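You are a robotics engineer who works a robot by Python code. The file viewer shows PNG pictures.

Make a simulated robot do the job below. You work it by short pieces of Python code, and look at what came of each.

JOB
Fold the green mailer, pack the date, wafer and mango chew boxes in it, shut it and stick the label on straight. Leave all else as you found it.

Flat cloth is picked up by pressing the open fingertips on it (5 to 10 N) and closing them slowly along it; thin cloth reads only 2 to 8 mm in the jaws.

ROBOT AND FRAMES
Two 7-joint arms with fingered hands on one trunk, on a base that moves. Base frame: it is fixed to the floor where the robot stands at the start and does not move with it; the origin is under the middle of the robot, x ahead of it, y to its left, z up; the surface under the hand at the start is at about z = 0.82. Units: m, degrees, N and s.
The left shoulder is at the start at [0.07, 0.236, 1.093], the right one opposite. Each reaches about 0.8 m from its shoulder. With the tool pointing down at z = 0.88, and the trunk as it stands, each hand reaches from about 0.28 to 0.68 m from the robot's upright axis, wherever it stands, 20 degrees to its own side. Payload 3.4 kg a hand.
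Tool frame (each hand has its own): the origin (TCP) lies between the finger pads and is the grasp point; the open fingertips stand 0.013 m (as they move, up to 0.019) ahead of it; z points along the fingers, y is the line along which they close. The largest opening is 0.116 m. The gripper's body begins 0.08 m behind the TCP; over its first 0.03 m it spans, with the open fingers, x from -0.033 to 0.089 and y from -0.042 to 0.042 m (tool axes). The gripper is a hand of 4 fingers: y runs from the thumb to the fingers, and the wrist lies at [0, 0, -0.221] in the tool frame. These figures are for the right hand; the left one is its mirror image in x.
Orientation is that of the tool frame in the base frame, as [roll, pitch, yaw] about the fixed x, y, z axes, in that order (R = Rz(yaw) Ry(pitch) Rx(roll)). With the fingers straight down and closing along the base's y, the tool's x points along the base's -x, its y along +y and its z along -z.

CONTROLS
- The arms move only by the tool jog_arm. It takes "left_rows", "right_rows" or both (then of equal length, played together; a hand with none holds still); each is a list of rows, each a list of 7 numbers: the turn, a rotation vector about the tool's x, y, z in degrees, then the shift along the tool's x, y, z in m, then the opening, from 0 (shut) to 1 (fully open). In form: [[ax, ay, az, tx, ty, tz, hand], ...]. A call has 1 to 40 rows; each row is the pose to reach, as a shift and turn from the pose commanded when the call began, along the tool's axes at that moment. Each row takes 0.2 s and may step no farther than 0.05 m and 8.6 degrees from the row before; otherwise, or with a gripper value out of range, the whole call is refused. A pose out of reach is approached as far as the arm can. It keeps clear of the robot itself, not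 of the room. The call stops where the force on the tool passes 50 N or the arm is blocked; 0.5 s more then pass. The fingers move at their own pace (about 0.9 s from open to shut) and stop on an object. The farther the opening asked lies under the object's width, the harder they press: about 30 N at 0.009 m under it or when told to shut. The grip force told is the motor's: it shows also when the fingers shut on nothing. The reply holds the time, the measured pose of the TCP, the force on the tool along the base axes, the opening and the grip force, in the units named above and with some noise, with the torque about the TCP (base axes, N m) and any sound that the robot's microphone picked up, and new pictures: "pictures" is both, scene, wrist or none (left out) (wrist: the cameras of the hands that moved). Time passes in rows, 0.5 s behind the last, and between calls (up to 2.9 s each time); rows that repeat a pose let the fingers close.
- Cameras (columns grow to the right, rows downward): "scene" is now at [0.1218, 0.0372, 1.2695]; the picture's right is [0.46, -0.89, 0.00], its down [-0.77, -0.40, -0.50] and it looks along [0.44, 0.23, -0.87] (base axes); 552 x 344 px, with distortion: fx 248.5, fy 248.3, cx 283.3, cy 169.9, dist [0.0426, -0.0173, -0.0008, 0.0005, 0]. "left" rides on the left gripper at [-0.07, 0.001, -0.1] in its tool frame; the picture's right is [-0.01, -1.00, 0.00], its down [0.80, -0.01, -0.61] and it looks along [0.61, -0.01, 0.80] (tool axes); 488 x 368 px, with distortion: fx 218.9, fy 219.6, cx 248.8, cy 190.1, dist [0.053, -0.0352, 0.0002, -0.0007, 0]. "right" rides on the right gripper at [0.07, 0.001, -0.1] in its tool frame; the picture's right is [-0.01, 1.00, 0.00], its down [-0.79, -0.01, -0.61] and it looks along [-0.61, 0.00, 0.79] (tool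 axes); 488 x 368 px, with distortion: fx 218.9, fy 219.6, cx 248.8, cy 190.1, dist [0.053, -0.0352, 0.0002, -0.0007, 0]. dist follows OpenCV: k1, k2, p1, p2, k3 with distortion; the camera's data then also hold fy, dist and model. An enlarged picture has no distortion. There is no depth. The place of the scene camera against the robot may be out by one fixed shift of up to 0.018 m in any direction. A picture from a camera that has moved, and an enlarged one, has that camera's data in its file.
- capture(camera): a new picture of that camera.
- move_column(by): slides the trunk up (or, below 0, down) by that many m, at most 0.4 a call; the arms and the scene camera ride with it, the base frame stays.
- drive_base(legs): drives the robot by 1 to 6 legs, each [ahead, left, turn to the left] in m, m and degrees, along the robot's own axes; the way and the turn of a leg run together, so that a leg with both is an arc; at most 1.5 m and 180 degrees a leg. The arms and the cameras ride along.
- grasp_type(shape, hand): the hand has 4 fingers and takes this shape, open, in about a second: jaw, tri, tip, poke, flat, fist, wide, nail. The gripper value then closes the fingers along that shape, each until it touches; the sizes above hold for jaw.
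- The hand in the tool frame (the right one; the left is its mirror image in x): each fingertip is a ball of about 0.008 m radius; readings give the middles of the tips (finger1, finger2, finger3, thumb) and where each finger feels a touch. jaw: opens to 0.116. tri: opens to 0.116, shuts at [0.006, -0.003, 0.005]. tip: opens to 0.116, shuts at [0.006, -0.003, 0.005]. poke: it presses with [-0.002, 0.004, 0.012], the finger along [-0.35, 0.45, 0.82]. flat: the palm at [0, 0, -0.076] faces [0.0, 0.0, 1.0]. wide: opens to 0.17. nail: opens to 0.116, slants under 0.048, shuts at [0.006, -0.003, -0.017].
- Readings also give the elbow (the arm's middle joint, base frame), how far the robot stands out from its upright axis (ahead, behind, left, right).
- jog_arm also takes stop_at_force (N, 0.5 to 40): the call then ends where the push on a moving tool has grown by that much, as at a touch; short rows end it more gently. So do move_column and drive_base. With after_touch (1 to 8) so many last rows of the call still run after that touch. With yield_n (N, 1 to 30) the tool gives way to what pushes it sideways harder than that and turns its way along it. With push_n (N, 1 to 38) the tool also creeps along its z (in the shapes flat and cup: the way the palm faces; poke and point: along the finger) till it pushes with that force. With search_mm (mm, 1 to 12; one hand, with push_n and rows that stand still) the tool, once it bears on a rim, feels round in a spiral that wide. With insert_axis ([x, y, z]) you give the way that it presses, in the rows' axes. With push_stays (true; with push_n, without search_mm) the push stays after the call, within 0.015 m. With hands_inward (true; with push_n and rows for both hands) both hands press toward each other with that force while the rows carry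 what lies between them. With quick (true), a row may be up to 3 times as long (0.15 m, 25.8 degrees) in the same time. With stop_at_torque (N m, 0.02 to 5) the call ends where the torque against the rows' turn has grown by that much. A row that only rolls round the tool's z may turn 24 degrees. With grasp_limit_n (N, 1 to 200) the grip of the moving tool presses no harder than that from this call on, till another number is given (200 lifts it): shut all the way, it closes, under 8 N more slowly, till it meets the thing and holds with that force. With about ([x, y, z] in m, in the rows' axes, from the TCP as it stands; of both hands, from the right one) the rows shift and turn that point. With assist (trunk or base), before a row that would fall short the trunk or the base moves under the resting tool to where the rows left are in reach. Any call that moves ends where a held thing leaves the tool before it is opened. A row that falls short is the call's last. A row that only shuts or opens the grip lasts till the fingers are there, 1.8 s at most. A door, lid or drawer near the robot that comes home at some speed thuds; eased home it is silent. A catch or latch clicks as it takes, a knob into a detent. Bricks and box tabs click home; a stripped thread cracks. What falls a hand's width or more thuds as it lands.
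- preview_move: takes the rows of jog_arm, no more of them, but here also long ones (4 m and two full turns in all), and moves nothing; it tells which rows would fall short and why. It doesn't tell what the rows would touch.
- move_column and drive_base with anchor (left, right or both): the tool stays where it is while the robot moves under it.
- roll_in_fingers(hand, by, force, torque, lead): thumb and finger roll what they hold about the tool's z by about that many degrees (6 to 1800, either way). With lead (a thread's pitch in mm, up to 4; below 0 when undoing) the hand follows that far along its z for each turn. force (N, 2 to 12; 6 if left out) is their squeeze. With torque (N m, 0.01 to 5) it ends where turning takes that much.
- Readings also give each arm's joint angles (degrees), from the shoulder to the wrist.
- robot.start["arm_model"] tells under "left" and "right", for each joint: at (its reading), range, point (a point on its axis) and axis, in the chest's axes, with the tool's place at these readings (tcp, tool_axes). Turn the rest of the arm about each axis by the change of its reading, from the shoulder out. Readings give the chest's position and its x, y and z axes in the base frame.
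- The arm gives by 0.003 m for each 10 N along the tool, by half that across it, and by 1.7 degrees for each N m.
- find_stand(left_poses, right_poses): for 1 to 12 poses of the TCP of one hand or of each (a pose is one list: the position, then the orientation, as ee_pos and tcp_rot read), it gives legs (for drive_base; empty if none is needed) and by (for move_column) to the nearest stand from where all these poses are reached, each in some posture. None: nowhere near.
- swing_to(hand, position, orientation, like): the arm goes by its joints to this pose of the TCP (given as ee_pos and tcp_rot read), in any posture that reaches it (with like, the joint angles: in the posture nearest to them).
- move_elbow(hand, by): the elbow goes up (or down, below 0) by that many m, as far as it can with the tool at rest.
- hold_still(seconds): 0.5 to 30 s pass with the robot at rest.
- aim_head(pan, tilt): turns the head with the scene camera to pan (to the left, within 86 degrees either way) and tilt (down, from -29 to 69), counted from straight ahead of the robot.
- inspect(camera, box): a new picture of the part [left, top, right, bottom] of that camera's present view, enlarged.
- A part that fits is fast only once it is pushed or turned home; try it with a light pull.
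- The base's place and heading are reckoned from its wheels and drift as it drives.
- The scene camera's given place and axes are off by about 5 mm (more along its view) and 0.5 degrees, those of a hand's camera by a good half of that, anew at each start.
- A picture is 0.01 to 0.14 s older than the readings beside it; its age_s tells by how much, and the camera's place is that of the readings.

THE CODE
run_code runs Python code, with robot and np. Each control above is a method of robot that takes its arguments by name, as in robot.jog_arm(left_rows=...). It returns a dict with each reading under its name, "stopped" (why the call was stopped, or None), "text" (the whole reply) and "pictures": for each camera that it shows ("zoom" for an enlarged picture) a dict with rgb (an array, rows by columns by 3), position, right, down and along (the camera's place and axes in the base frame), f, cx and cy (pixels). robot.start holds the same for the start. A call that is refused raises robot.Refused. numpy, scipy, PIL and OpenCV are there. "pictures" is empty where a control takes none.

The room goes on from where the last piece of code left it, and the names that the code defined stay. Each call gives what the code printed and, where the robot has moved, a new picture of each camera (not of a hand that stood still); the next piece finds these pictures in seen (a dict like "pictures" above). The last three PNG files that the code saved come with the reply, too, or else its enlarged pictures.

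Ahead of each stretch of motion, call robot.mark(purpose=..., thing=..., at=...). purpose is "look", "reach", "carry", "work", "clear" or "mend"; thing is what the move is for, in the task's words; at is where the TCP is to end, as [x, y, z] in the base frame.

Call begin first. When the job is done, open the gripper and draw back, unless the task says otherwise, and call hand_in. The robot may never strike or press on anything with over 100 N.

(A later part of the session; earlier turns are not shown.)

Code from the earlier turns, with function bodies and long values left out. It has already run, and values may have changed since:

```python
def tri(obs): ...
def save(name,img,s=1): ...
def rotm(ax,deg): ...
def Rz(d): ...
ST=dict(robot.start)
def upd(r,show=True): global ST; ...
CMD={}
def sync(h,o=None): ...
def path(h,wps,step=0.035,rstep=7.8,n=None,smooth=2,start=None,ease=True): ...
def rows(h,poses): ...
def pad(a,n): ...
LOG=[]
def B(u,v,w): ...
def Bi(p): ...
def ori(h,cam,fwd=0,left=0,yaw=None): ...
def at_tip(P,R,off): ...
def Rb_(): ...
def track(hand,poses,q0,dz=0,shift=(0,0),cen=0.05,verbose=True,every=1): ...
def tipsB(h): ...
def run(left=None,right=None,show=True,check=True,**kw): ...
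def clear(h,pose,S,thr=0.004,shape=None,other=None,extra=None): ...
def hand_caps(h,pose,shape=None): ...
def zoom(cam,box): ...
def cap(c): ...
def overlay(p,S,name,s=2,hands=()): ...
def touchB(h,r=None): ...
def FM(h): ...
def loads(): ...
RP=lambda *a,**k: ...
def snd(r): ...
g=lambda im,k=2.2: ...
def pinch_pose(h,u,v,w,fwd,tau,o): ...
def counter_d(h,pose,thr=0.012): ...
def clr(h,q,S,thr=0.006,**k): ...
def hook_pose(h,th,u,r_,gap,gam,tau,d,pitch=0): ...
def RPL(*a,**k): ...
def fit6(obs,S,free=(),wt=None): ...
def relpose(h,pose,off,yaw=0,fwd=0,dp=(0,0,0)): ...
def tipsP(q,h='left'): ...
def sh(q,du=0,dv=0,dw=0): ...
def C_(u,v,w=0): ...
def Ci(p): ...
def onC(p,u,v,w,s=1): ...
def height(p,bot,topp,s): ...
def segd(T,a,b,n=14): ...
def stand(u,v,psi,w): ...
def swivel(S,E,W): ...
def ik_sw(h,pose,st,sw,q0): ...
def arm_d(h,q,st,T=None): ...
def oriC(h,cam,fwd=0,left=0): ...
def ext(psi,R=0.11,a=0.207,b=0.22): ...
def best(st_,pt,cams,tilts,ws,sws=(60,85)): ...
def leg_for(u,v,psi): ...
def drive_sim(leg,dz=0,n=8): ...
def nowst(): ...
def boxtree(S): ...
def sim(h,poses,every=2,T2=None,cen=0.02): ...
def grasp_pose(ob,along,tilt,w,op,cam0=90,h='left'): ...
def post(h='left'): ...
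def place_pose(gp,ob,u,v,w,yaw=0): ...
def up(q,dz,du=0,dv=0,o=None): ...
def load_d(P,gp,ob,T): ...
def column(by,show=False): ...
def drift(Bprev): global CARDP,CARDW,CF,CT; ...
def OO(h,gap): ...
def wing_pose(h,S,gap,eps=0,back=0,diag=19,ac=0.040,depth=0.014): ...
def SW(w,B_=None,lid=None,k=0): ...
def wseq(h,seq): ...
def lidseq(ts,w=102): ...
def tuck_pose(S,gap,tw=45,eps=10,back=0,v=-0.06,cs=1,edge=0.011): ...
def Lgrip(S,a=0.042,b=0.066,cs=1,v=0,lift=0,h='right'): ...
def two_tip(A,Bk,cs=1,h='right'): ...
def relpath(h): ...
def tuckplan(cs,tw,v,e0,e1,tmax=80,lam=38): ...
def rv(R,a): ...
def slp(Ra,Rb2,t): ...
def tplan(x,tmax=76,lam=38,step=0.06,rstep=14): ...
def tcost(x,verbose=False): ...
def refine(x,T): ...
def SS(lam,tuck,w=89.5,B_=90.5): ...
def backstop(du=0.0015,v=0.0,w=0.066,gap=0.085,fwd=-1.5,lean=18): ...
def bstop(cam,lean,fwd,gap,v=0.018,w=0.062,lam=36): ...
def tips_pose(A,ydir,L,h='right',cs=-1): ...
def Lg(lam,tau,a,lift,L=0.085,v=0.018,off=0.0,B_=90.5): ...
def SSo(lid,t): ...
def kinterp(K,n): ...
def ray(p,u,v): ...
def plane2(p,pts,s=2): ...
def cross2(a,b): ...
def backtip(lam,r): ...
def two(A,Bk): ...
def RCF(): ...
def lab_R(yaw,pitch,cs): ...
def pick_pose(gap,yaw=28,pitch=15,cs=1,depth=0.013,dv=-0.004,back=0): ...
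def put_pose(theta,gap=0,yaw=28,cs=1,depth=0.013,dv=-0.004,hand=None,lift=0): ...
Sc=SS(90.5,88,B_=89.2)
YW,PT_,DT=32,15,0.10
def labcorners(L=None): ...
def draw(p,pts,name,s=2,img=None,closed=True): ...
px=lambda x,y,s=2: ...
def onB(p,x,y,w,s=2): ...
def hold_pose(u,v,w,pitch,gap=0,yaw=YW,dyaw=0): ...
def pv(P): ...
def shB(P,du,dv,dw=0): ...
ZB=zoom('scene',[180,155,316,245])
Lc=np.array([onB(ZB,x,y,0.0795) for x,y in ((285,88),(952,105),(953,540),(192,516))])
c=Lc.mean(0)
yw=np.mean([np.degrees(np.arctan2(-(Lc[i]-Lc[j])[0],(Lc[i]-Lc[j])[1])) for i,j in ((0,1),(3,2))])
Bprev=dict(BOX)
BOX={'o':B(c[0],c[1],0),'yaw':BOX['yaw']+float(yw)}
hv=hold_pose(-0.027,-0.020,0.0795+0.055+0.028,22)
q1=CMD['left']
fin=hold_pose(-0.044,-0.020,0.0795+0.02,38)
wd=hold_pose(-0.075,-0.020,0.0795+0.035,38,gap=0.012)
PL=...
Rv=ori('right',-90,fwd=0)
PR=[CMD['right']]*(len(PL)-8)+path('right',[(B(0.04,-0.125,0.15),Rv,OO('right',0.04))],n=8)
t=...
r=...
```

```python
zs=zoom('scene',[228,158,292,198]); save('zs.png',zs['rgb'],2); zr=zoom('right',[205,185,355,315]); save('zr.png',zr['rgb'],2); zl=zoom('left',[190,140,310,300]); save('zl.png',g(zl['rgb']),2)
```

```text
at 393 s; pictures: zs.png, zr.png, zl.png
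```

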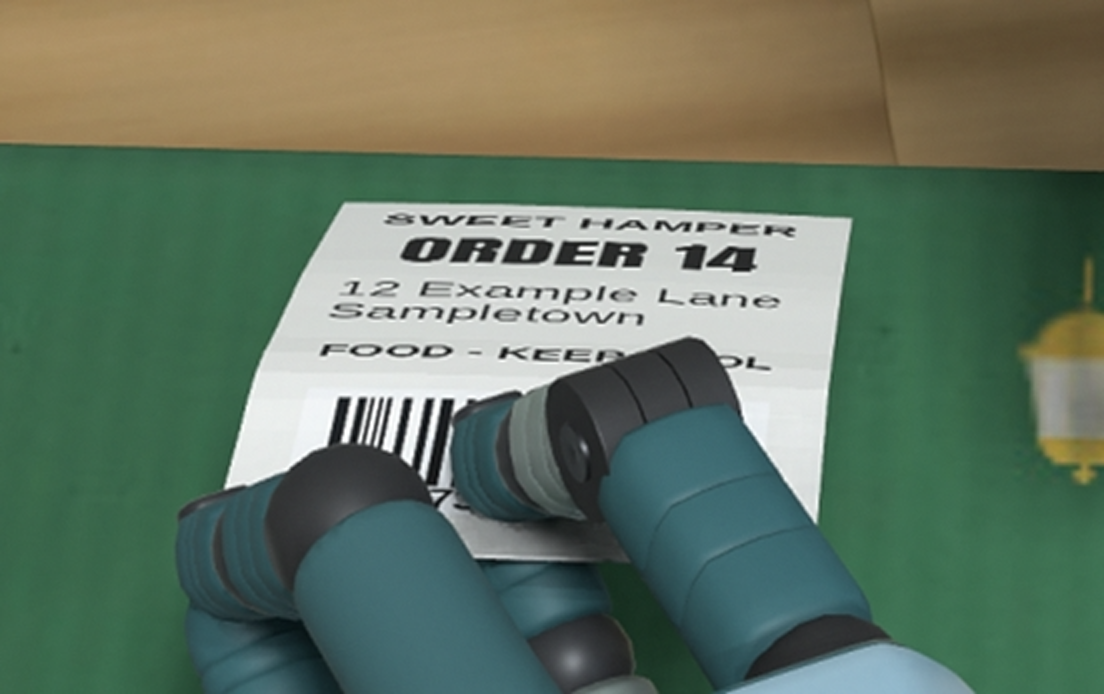

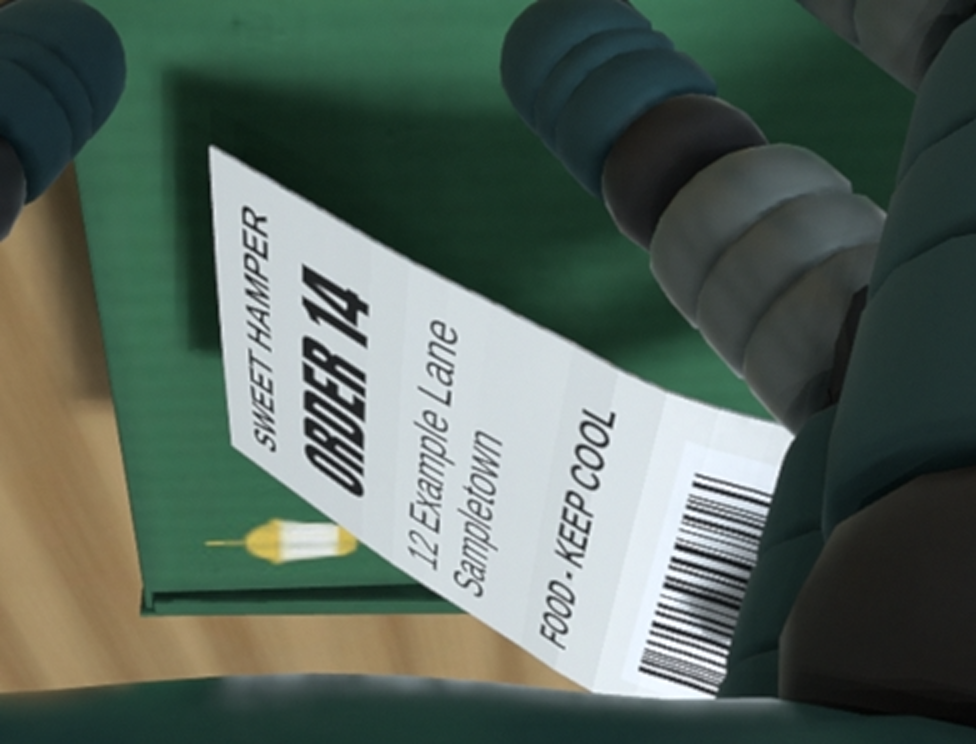

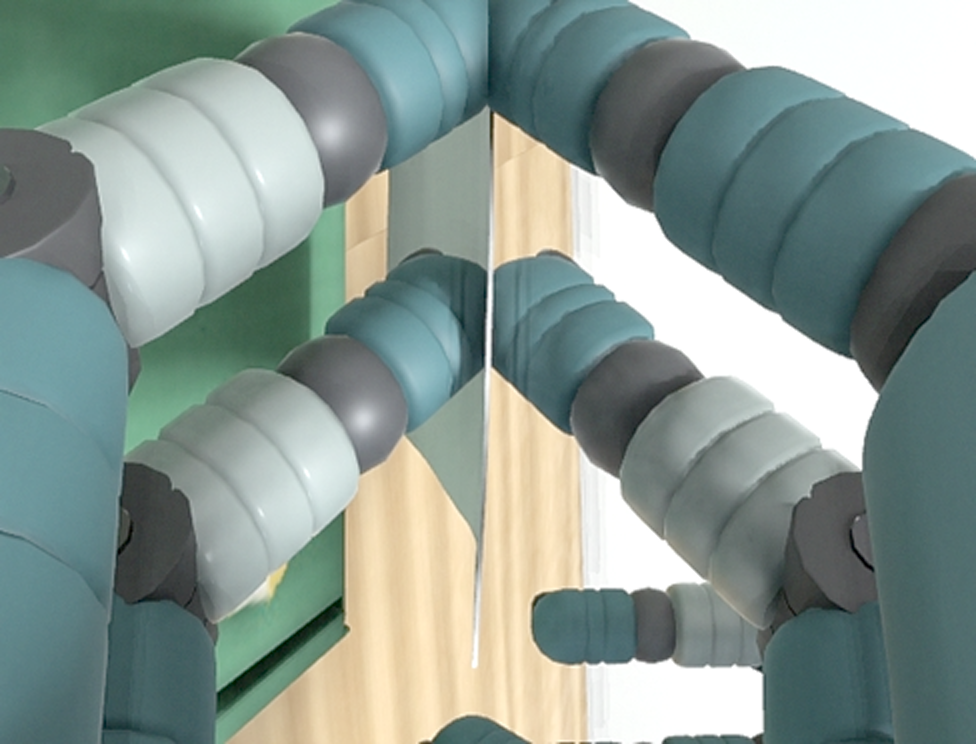

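```python
pts={'farL':((344,202),(232,445)),'farR':((852,218),(210,146)),'kinkL':((262,356),(593,692)),'kinkR':((830,378),(667,391)),'barL':((336,397),(641,669))}
XL={}
for k,(a_,b_) in pts.items():
    X_,e_=tri([(zs,*px(*a_)),(zr,*px(*b_))]); XL[k]=Bi(X_); print(k,XL[k].round(4),e_.round(4))
pin=np.mean([t for t in touchB('left') if t is not None],0); print('pinch',pin.round(4))
for a_,b_ in (('farL','farR'),('kinkL','kinkR')):
    d=XL[a_]-XL[b_]; print(a_,'len',np.linalg.norm(d).round(4),'yaw',np.degrees(np.arctan2(-d[0],d[1])).round(2),'roll',np.degrees(np.arctan2(d[2],d[1])).round(2))
fm=(XL['farL']+XL['farR'])/2; km=(XL['kinkL']+XL['kinkR'])/2; d=fm-km; print('far mid',fm.round(4),'kink mid',km.round(4),'len',np.linalg.norm(d).round(4),'yaw',np.degrees(np.arctan2(d[1],d[0])).round(2),'pitch',np.degrees(np.arctan2(-d[2],d[0])).round(1),'kink-pinch',(km-pin).round(4))
for a_,b_ in (('farL','kinkL'),('farR','kinkR')):
    d=XL[a_]-XL[b_]; print(np.degrees(np.arctan2(d[1],d[0])).round(2))
print('lid back edge in scene',onB(zs,10,143,0.0795).round(4),onB(zs,1090,171,0.0795).round(4))
print('lid in right cam',onB(zr,154,594,0.0795).round(4),onB(zr,440,587,0.0795).round(4),onB(zr,76,165,0.0795).round(4),onB(zr,141,580,0.0795).round(4))
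```

```text
farL [0.0546 0.0169 0.1056] [0.0011 0.0011]
farR [ 0.055  -0.0602  0.1042] [0.0011 0.0011]
kinkL [-0.0053  0.0146  0.1545] [0.0022 0.0022]
kinkR [-0.0049 -0.0618  0.1528] [0.002 0.002]
barL [-0.0115  0.004   0.1556] [0.0017 0.0017]
pinch [-0.0281 -0.0206  0.1629]
farL len 0.0771 yaw 0.34 roll 1.0
kinkL len 0.0765 yaw 0.31 roll 1.31
far mid [ 0.0548 -0.0216  0.1049] kink mid [-0.0051 -0.0236  0.1536] len 0.0772 yaw 1.88 pitch 39.1 kink-pinch [ 0.023  -0.003  -0.0093]
2.19
1.57
lid back edge in scene [0.0834 0.0776 0.0795] [ 0.0832 -0.0958  0.0795]
lid in right cam [0.0789 0.1182 0.0795] [0.0054 0.1154 0.0795] [ 0.0817 -0.0337  0.0795] [0.0817 0.1113 0.0795]
at 393 s; pictures: none, as the robot has not moved
```

```python
def lay(u,h,pitch,gap=0,v=-0.017,dyaw=-0.5,roll=-1.1):
    R=Rb_()@Rz(dyaw)@rotm([1,0,0],roll)@rotm([0,1,0],pitch)@lab_R(YW,0,1)
    return (at_tip(B(u,v,0.0795+h),R,[0.019,0,0.0045]),R,OO('left',gap))
LAY=[(-0.0262,0.077,22),(-0.025,0.069,22),(-0.0248,0.062,22),(-0.025,0.0575,22),(-0.0275,0.0535,23),(-0.030,0.0495,24)]
LAY2=[(-0.0325,0.045,25.5),(-0.035,0.040,27),(-0.037,0.035,29),(-0.038,0.030,31),(-0.0385,0.027,33)]
P=[lay(*x) for x in LAY]
print(pv(P+[lay(*x) for x in LAY2]),[clear('left',lay(*x),Sc,0.006) for x in LAY2])
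r=run(left=P); snd(r); print(r.get('left_touch'))
zs=zoom('scene',[222,158,298,206]); save('zs.png',zs['rgb'],2); zr=zoom('right',[195,175,355,315]); save('zr.png',zr['rgb'],2); zl=zoom('left',[150,120,310,320]); save('zl.png',g(zl['rgb']),2)
```

```text
every row is in reach ['', '', '', 'f2prox/F:4.5', 'f2prox/F:3.4']
t=394.7 stopped=None
 left: p=[0.3143, -0.0103, 0.9558] rpy=[-111.3, 11.7, -54.9] F=[0.1, -0.4, 0.2] M=[0.02, 0.04, 0.0] open=0.0002 grip=10.1 q=[11.8, 9.6, -70.5, 104.9, -56.6, -106.1, -106.8] elb=[0.0136, 0.1297, 1.0119]
 right: p=[0.4085, -0.121, 0.9693] rpy=[-179.9, 0.3, -83.6] F=[0.2, -0.2, 0.1] M=[-0.01, -0.03, -0.03] open=0.0395 grip=0.0 q=[71.7, 20.9, -81.2, 84.9, -107.2, 90.3, 64.8] elb=[0.2803, -0.3996, 1.1995]
 left_touch: [None, [0.0191, 0.0002, 0.0048], [0.0194, -0.0009, 0.0042], None]
 left joints allow a turn about the tool's z of: [70.0, -280.0]
  err left [ 0.5 -2.7  1.4] 0.2
SOUND: []
[None, [0.0191, 0.0002, 0.0048], [0.0194, -0.0009, 0.0042], None]
at 395 s; pictures: scene, left, zs.png, zr.png, zl.png
```

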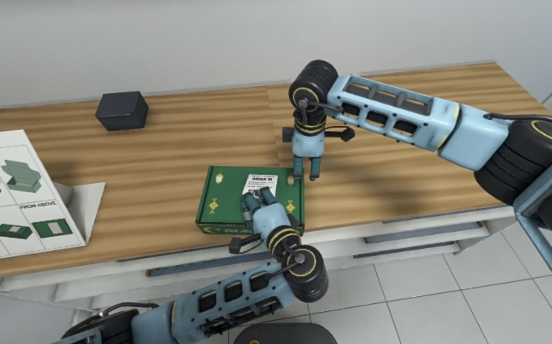

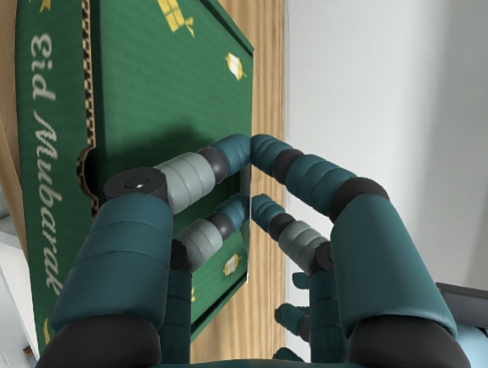

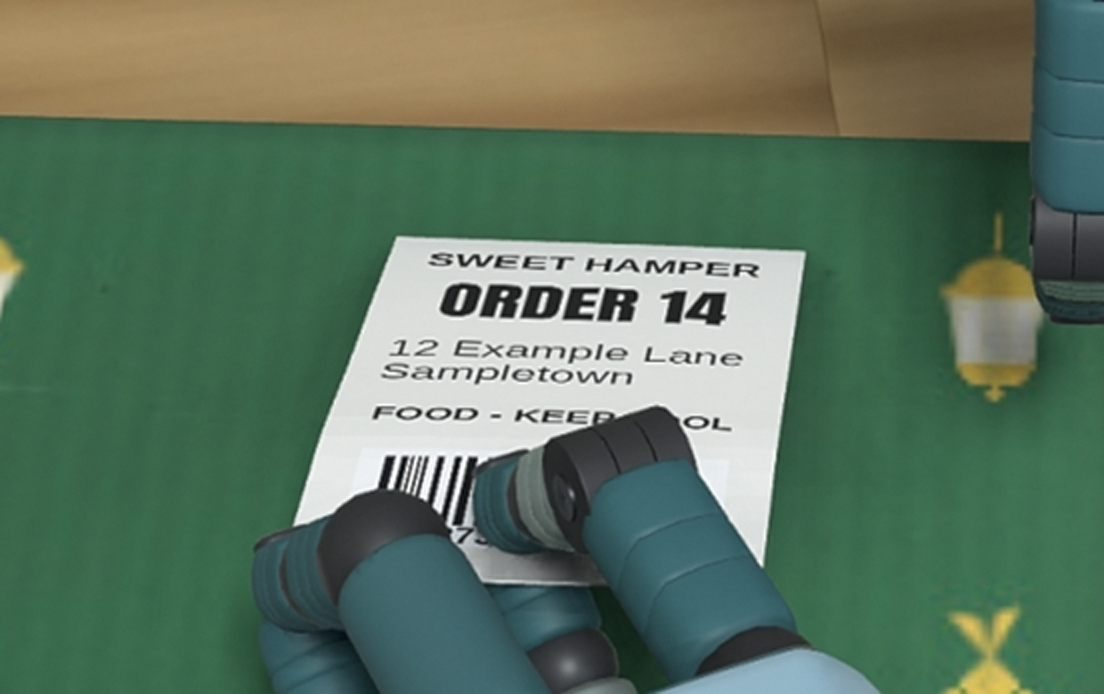

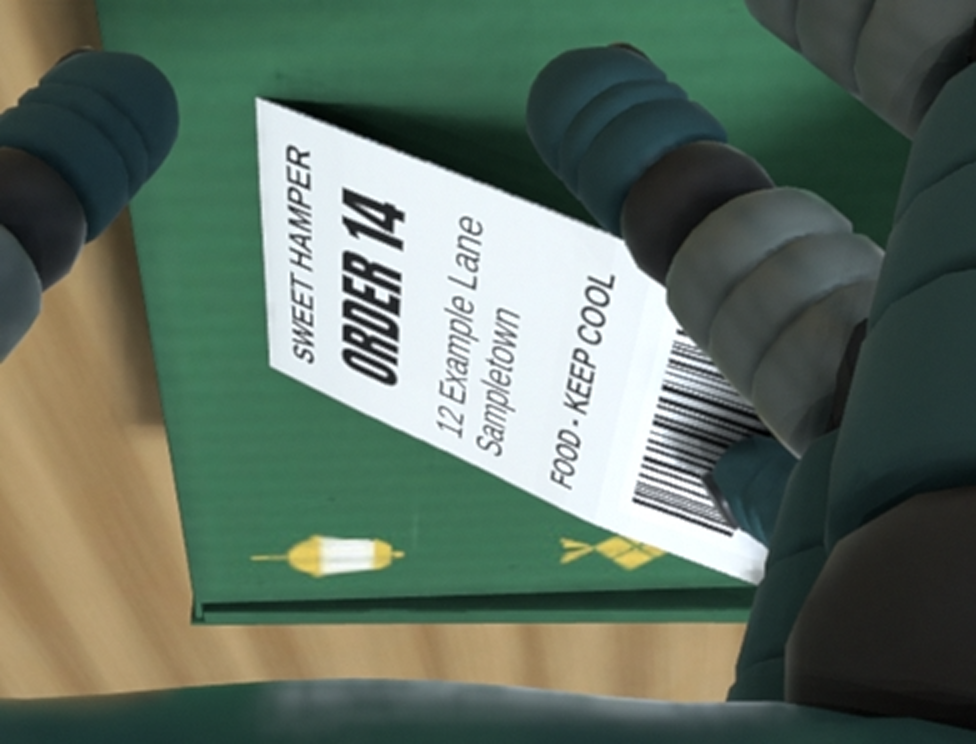

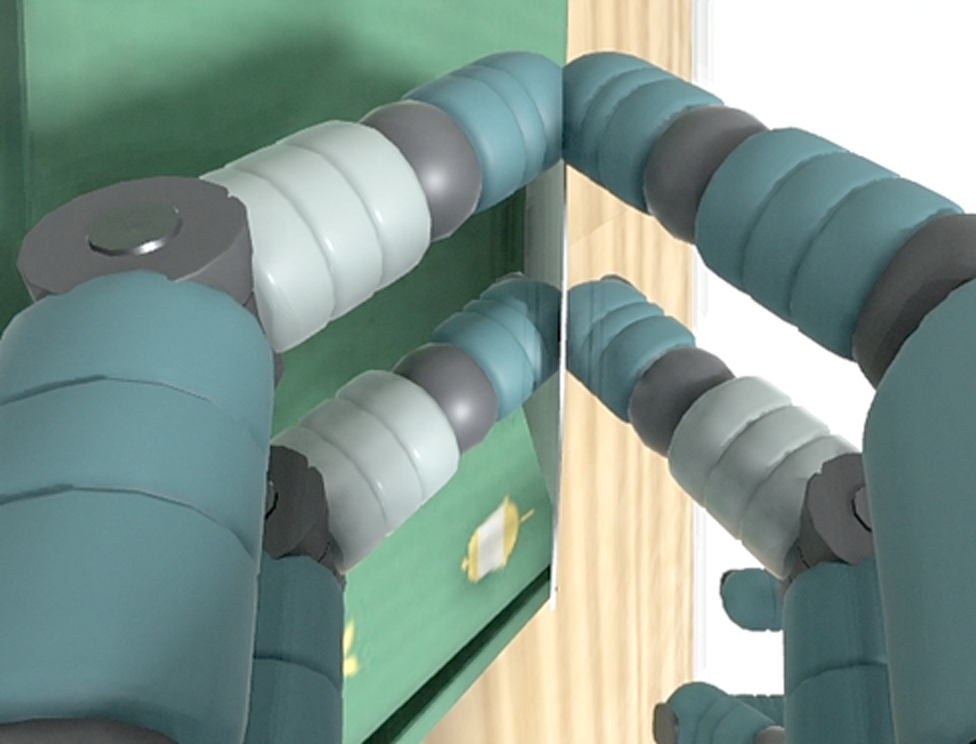

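```python
def edge(p,a_,b_,w=0.0795):
    A,Bq=onB(p,*a_,w),onB(p,*b_,w); d=A-Bq; return A[:2].round(4),Bq[:2].round(4),'yaw',np.degrees(np.arctan2(-d[0],d[1])).round(2)
print('scene label',edge(zs,(397,236),(806,251)),'lid',edge(zs,(10,116),(1000,141)))
print('right label',edge(zr,(270,366),(257,96)),'lid',edge(zr,(192,590),(98,10)))
for k,a_,b_ in (('barL',(382,456),(633,502)),('kinkL',(323,427),(596,525))):
    X_,e_=tri([(zs,*px(*a_)),(zr,*px(*b_))]); print(k,Bi(X_).round(4),e_.round(4))
print(np.mean([t for t in touchB('left') if t is not None],0).round(4))
```

```text
scene label (array([0.058 , 0.0173]), array([ 0.057 , -0.0597]), 'yaw', np.float64(-0.74)) lid (array([0.0833, 0.0949]), array([ 0.0832, -0.0956]), 'yaw', np.float64(-0.01))
right label (array([0.0561, 0.0156]), array([ 0.0552, -0.0618]), 'yaw', np.float64(-0.67)) lid (array([0.0815, 0.1106]), array([ 0.0821, -0.0811]), 'yaw', np.float64(0.16))
barL [-0.015   0.006   0.1215] [0.0016 0.0016]
kinkL [-0.0093  0.0167  0.12  ] [0.0019 0.0019]
[-0.0295 -0.0199  0.1306]
at 395 s; pictures: none, as the robot has not moved
```

```python
P=[lay(*x,v=-0.018,dyaw=0.1) for x in LAY2]; P+=[P[-1]]*2
pinq=(B(0.040,-0.0205,0.0795+0.013),Rv,OO('right',0.003))
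PR=path('right',[sh(pinq,dw=0.034,dv=-0.03),sh(pinq,dw=0.018)],n=7)
print([clear('right',q,Sc,0.006,other=hand_caps('left',p)) for q,p in zip(PR+[pinq],P+[P[-1]])])
r=run(P,PR); snd(r); print(r.get('left_touch'),r.get('right_touch'),tipsB('right').round(4))
zs=zoom('scene',[222,158,298,206]); save('zs.png',zs['rgb'],2); pr=cap('right'); save('r.png',pr['rgb'],2); zl=zoom('left',[150,120,310,320]); save('zl.png',g(zl['rgb']),2)
```

```text
['', '', '', '', '', '', '', 'thtip/lid:-0.7 f3tip/lid:-0.6 f1tip/lid:-0.5 f2tip/lid:-0.4']
t=397.3 stopped=None
 left: p=[0.3057, -0.0103, 0.9344] rpy=[-119.5, 16.0, -56.3] F=[-0.3, -0.3, -0.4] M=[-0.01, 0.01, -0.02] open=0.0002 grip=9.9 q=[3.4, 4.6, -61.7, 104.5, -58.0, -101.5, -115.8] elb=[-0.0169, 0.1026, 1.0045]
 right: p=[0.398, -0.0167, 0.9299] rpy=[-179.9, 0.3, -83.6] F=[-1.4, -0.3, -0.4] M=[-0.02, -0.01, -0.04] open=0.0031 grip=0.1 q=[70.1, -1.5, -84.5, 60.5, -110.3, 85.2, 64.0] elb=[0.2678, -0.2947, 1.1841]
 left_touch: [None, [0.0197, 0.0, 0.0046], [0.02, 0.0, 0.0043], None]
 left joints allow a turn about the tool's z of: [70.0, -160.0]
 right joints allow a turn about the tool's z of: [110.0, -230.0]
  err left [-0.6 -0.8  0.6] 0.3
  err right [ 0.3 -0.4 -0.6] 0.5
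SOUND: []
[None, [0.0197, 0.0, 0.0046], [0.02, 0.0, 0.0043], None] None [[ 0.031  -0.0401  0.1054]
 [ 0.0313 -0.0018  0.1049]
 [ 0.0488 -0.0021  0.1061]
 [ 0.0492 -0.0393  0.1041]]
at 397 s; pictures: scene, right, left, zs.png, r.png, zl.png
```

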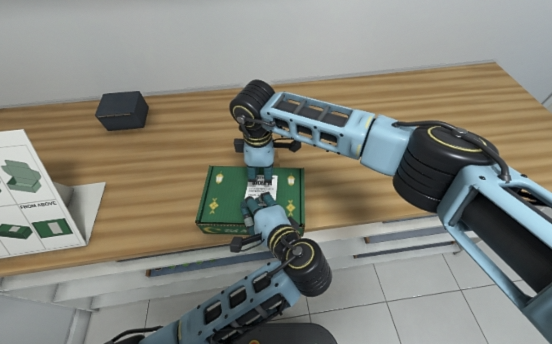

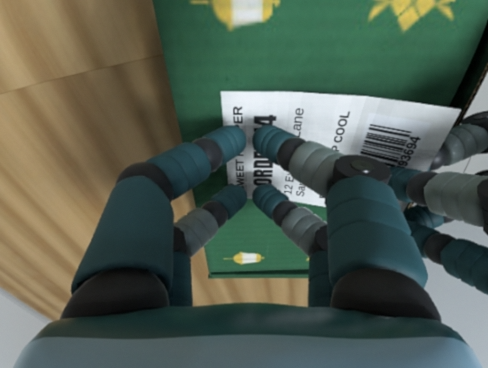

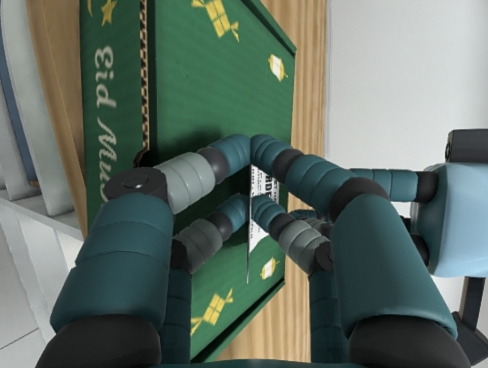

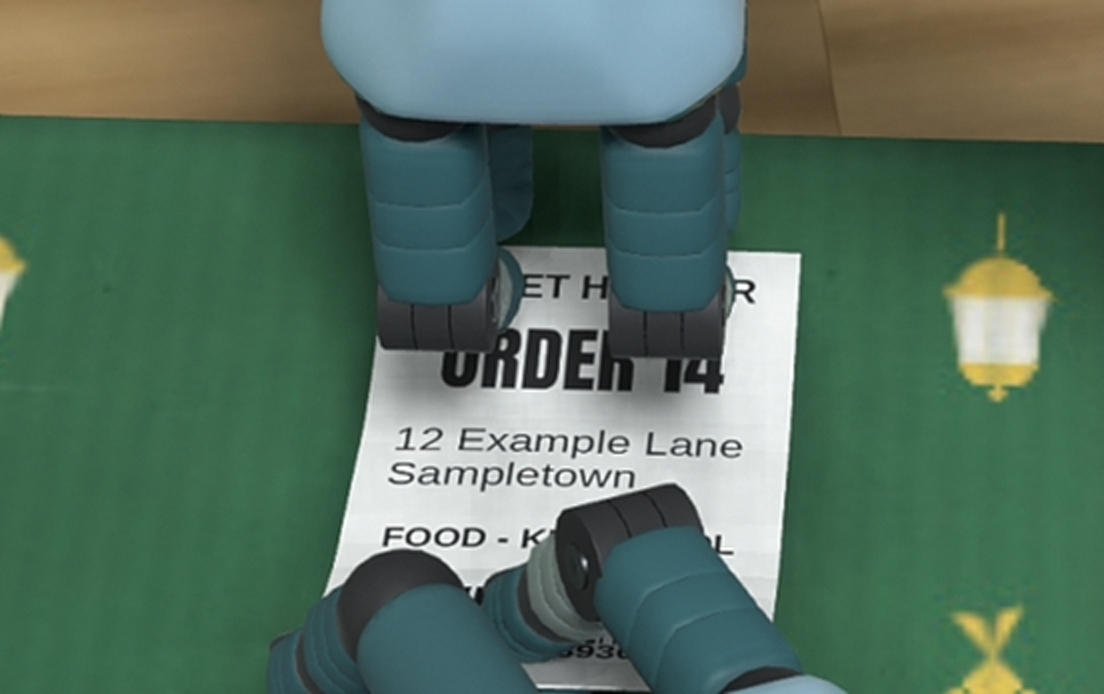

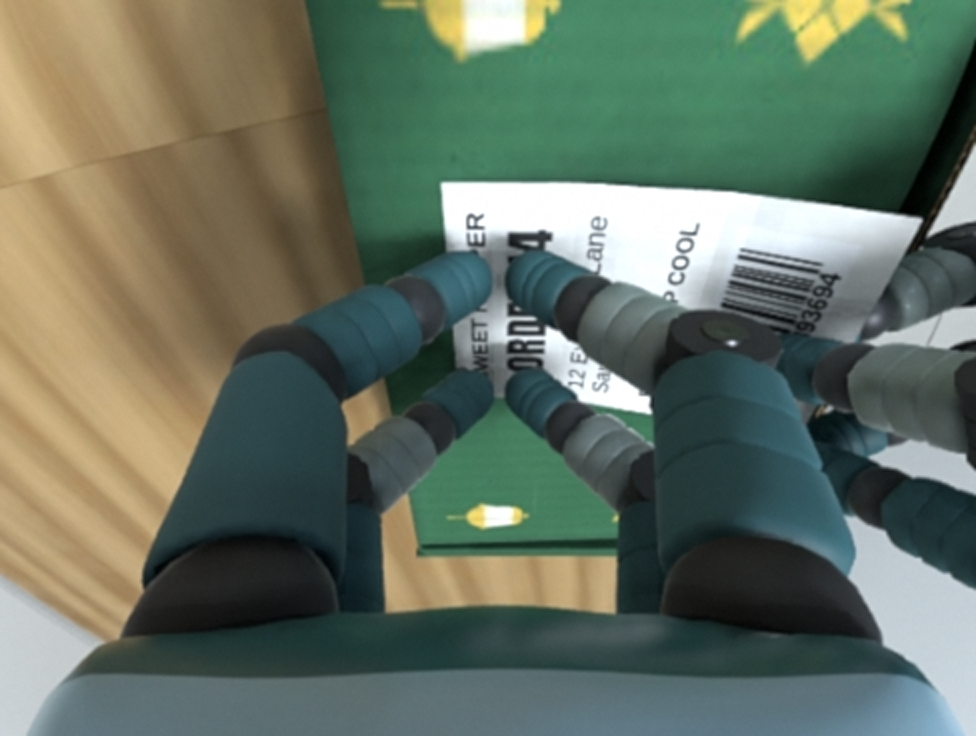

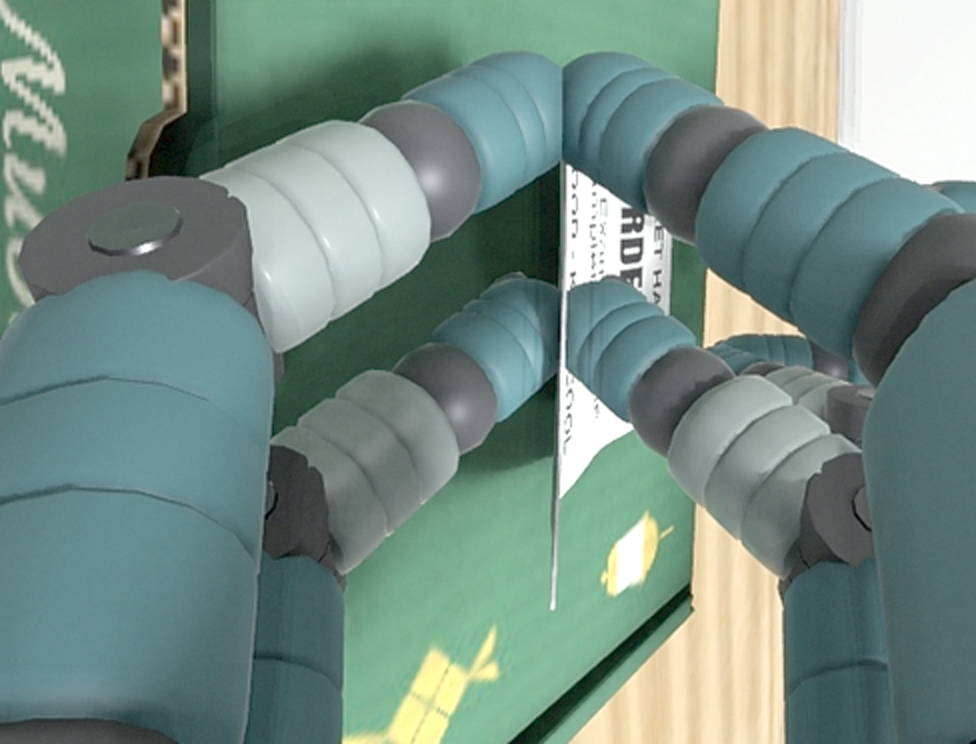

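```python
zr=zoom('right',[140,60,330,220]); save('zr.png',zr['rgb'],2)
print('scene label',edge(zs,(505,246),(801,253)),'lid',edge(zs,(10,116),(1000,141)))
print('right label',edge(pr,(455,365),(442,183)),'lid',edge(pr,(416,540),(305,5)))
print('right side edge',onB(pr,442,183,0.0795).round(4),onB(pr,560,182,0.0795).round(4))
```

```text
scene label (array([ 0.0562, -0.0028]), array([ 0.0564, -0.0584]), 'yaw', np.float64(0.17)) lid (array([0.0831, 0.0952]), array([ 0.0831, -0.0952]), 'yaw', np.float64(0.01))
right label (array([0.0557, 0.0006]), array([ 0.0553, -0.0617]), 'yaw', np.float64(-0.36)) lid (array([0.0828, 0.112 ]), array([ 0.0831, -0.099 ]), 'yaw', np.float64(0.09))
right side edge [ 0.0553 -0.0617  0.0795] [ 0.0223 -0.0618  0.0795]
at 397 s; pictures: zr.png
```

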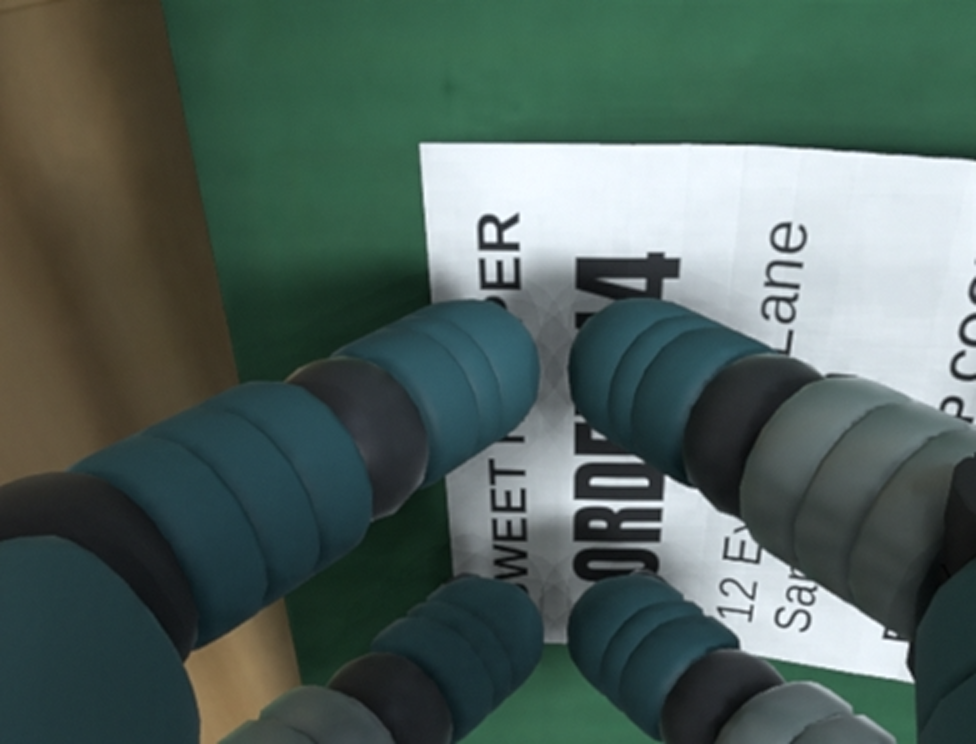

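```python
qr=CMD['right']
P=[sh(qr,du=0.0003,dw=-x) for x in (0.005,0.010,0.014,0.016,0.018,0.020,0.022)]
robot.mark(purpose='work',thing='press the label onto the lid',at=pinq[0].tolist())
r=run(right=P,stop_at_force=5); snd(r)
for h in ('left','right'): print(h,FM(h),[None if t is None else t.round(4).tolist() for t in touchB(h)])
pr=cap('right'); save('r.png',pr['rgb'],2)
```

```text
t=399.2 stopped=stopped in row 7 (right hand): the force on the tool changed by as much as was asked; the commanded pose now lies on the row's line, as far along as the tool got
 left: p=[0.3057, -0.0104, 0.9344] rpy=[-119.5, 16.0, -56.3] F=[0.0, 0.2, 0.1] M=[0.03, 0.0, 0.06] open=0.0002 grip=10.0 q=[3.4, 4.6, -61.7, 104.5, -58.0, -101.5, -115.8] elb=[-0.0186, 0.0989, 1.0034]
 right: p=[0.3979, -0.0171, 0.9139] rpy=[-179.9, 0.2, -83.6] F=[0.7, -0.2, 0.1] M=[-0.04, -0.02, 0.0] open=0.0049 grip=0.1 q=[68.8, -2.2, -85.4, 58.7, -110.9, 83.4, 63.4] elb=[0.2662, -0.2905, 1.1823]
 left_touch: [None, [0.0195, 0.0001, 0.0035], [0.0193, 0.0002, 0.0036], None]
 right joints allow a turn about the tool's z of: [110.0, -230.0]
 stopped in row 7 (right hand): the force on the tool changed by as much as was asked; the commanded pose now lies on the row's line, as far along as the tool got
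  err right [0. 0. 0.] 0.0
SOUND: []
left (array([0. , 0.2, 0.1]), array([ 0.03, -0.  ,  0.06])) [None, [-0.0398, -0.0197, 0.1073], [-0.0398, -0.0195, 0.1072], None]
right (array([ 0.7, -0.3,  0.1]), array([-0.04, -0.02,  0.  ])) [None, None, None, None]
at 399 s; pictures: scene, right, r.png
```

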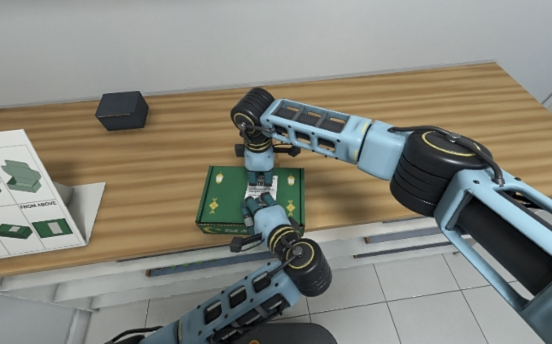

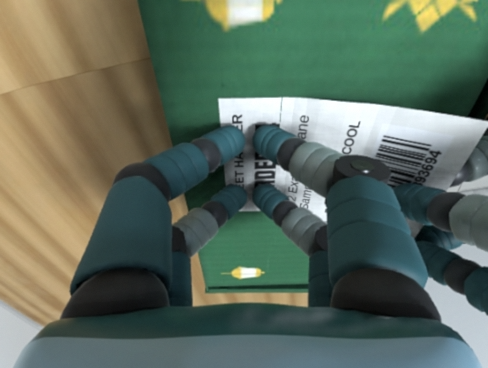

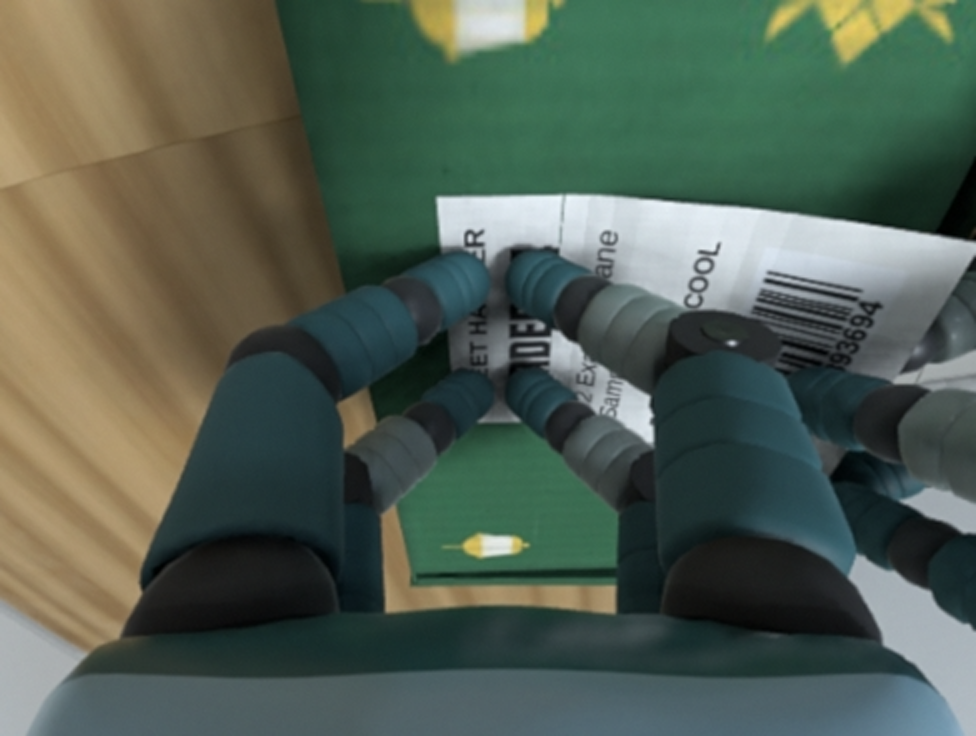

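```python
zr=zoom('right',[205,80,345,170]); save('zr.png',zr['rgb'],2); zs=zoom('scene',[232,165,292,205]); save('zs.png',zs['rgb'],2)
print(onB(pr,565,195,0.0795).round(4),onB(pr,437,197,0.0795).round(4),tipsB('right').round(4))
```

```text
[ 0.0226 -0.0622  0.0795] [ 0.055  -0.0618  0.0795] [[ 0.0308 -0.0405  0.0894]
 [ 0.0312 -0.0022  0.0889]
 [ 0.0487 -0.0025  0.0901]
 [ 0.0506 -0.0395  0.0895]]
at 399 s; pictures: zr.png, zs.png
```

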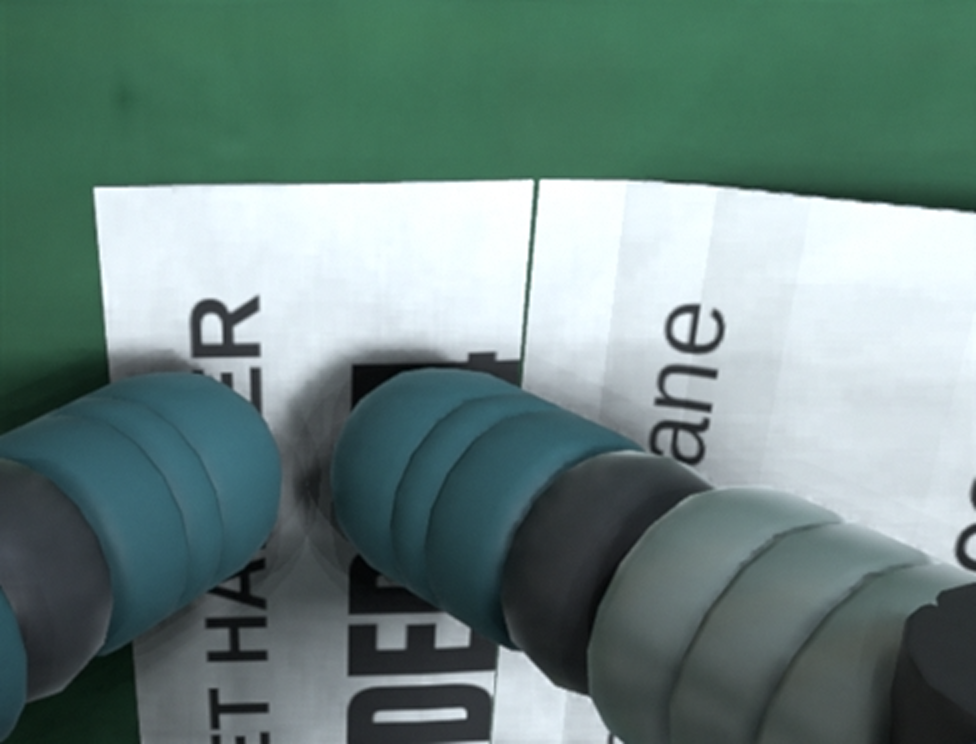

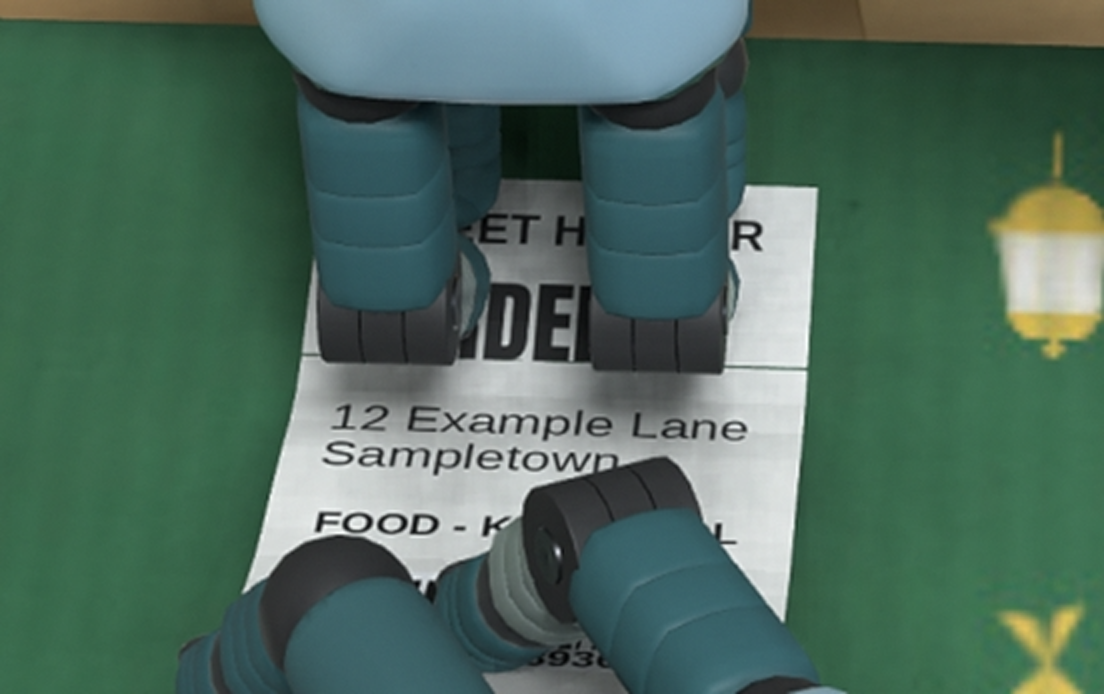

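```python
ql=CMD['left']; yv=ql[1][:,1]*np.sign(ql[1][2,1])
o1=(ql[0]+yv*0.003,ql[1],OO('left',0.006)); o2=(ql[0]+yv*0.006,ql[1],OO('left',0.012))
w1=sh(o2,du=-0.022,dw=0.014); w2=(sh(o2,du=-0.035,dw=0.045,dv=0.05)[0],ql[1],OO('left',0.03))
rest=(B(-0.075,0.20,0.20),Rb_()@rotm([0,1,0],33)@lab_R(5,0,1),OO('left',0.09))
PL=[o1,o2]+path('left',[w1,w2],start=o2,step=0.014,ease=False)[:-1]; PL+=path('left',[w2,rest],start=PL[-1],step=0.04)
print(len(PL),pv(PL)); print([clear('left',q,Sc,0.004,other=hand_caps('right',CMD['right'])) for q in PL]); sim('left',PL,4)
```

```text
14 left hand would fall short: row 12, 13, 14 (row 12: joint 4 at its end (1 is at the shoulder); short by 0.036 m and 6.0 degrees; the last pose is in r
['', '', '', '', '', '', '', '', '', '', '', '', '', '']
0 [-0.02  -0.005  0.116] [-2, 1, -56, 105, -63, -96, -119] e 0 sw -1 card [378, 388, 526, 411] 
4 [-0.04   0.008  0.138] [-13, -2, -52, 113, -73, -90, -126] e 0 sw -14 card [424, 434, 528, 403] 
8 [-0.042  0.053  0.165] [-19, 2, -48, 125, -72, -87, -132] e 0 sw -15 card [429, 439, 497, 364] 
12 [-0.009  0.185  0.196] [-45, 55, 0, 144, -15, -62, -119] e 76 sw 65 card [427, 308, 298, 171] 
13 [-0.005  0.2    0.2  ] [-53, 50, 12, 144, -7, -53, -126] e 78 sw 68 card [455, 293, 283, 156]
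at 399 s; pictures: scene
```

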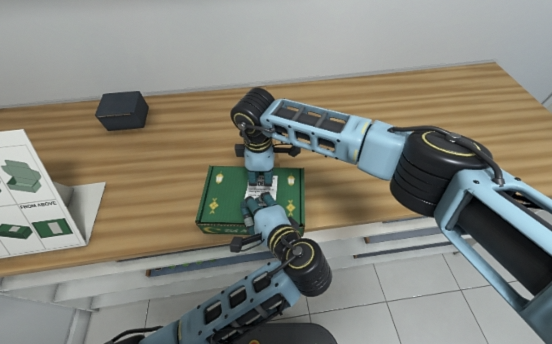

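```python
rest=(B(-0.01,0.22,0.155),Rb_()@rotm([0,1,0],33)@lab_R(8,0,1),OO('left',0.09))
PL=[o1,o2]+path('left',[w1,w2],start=o2,step=0.014,ease=False)[:-1]; PL+=path('left',[w2,rest],start=PL[-1],step=0.04)
t=pv(PL); print(len(PL),t); print([clear('left',q,Sc,0.004,other=hand_caps('right',CMD['right'])) for q in PL]); sim('left',PL,4)
if 'every row' in t:
    robot.mark(purpose='clear',thing='label',at=rest[0].tolist())
    r=run(left=PL); snd(r)
    zs=zoom('scene',[215,160,305,235]); save('zs.png',zs['rgb'],2); pr=cap('right'); save('r.png',pr['rgb'],2)
```

```text
15 every row is in reach
['', '', '', '', '', '', '', '', '', '', '', '', '', '', '']
0 [-0.02  -0.005  0.116] [-2, 1, -56, 105, -63, -96, -119] e 0 sw -1 card [378, 388, 526, 411] 
4 [-0.04   0.008  0.138] [-13, -2, -52, 113, -73, -90, -126] e 0 sw -14 card [424, 434, 528, 403] 
8 [-0.041  0.053  0.164] [-19, 2, -48, 125, -72, -87, -132] e 0 sw -15 card [429, 439, 498, 364] 
12 [0.036 0.166 0.157] [-20, 41, -22, 138, -23, -69, -126] e 0 sw 39 card [361, 325, 325, 231] 
14 [0.063 0.207 0.155] [-25, 57, -11, 135, -8, -55, -118] e 0 sw 65 card [373, 273, 263, 170] 
t=402.8 stopped=None
 left: p=[0.3233, 0.217, 0.9746] rpy=[-123.0, 4.6, -77.3] F=[-0.5, 0.7, 0.5] M=[-0.02, 0.02, 0.0] open=0.0938 grip=0.1 q=[-25.5, 54.0, -9.3, 135.9, -8.2, -55.5, -122.1] elb=[-0.1289, 0.3102, 1.1199]
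 right: p=[0.3979, -0.0173, 0.9135] rpy=[180.0, 0.2, -83.6] F=[-0.7, 0.2, 0.2] M=[0.0, -0.04, 0.04] open=0.0042 grip=0.1 q=[68.7, -2.0, -85.4, 58.9, -111.0, 83.3, 63.4] elb=[0.2652, -0.2936, 1.1828]
 left_touch: [None, [0.0179, 0.0542, 0.0074], None, None]
 left joints allow a turn about the tool's z of: [80.0, -140.0]
  err left [ 0.5 -0.6 -0.4] 0.4
SOUND: []
at 403 s; pictures: scene, left, zs.png, r.png
```

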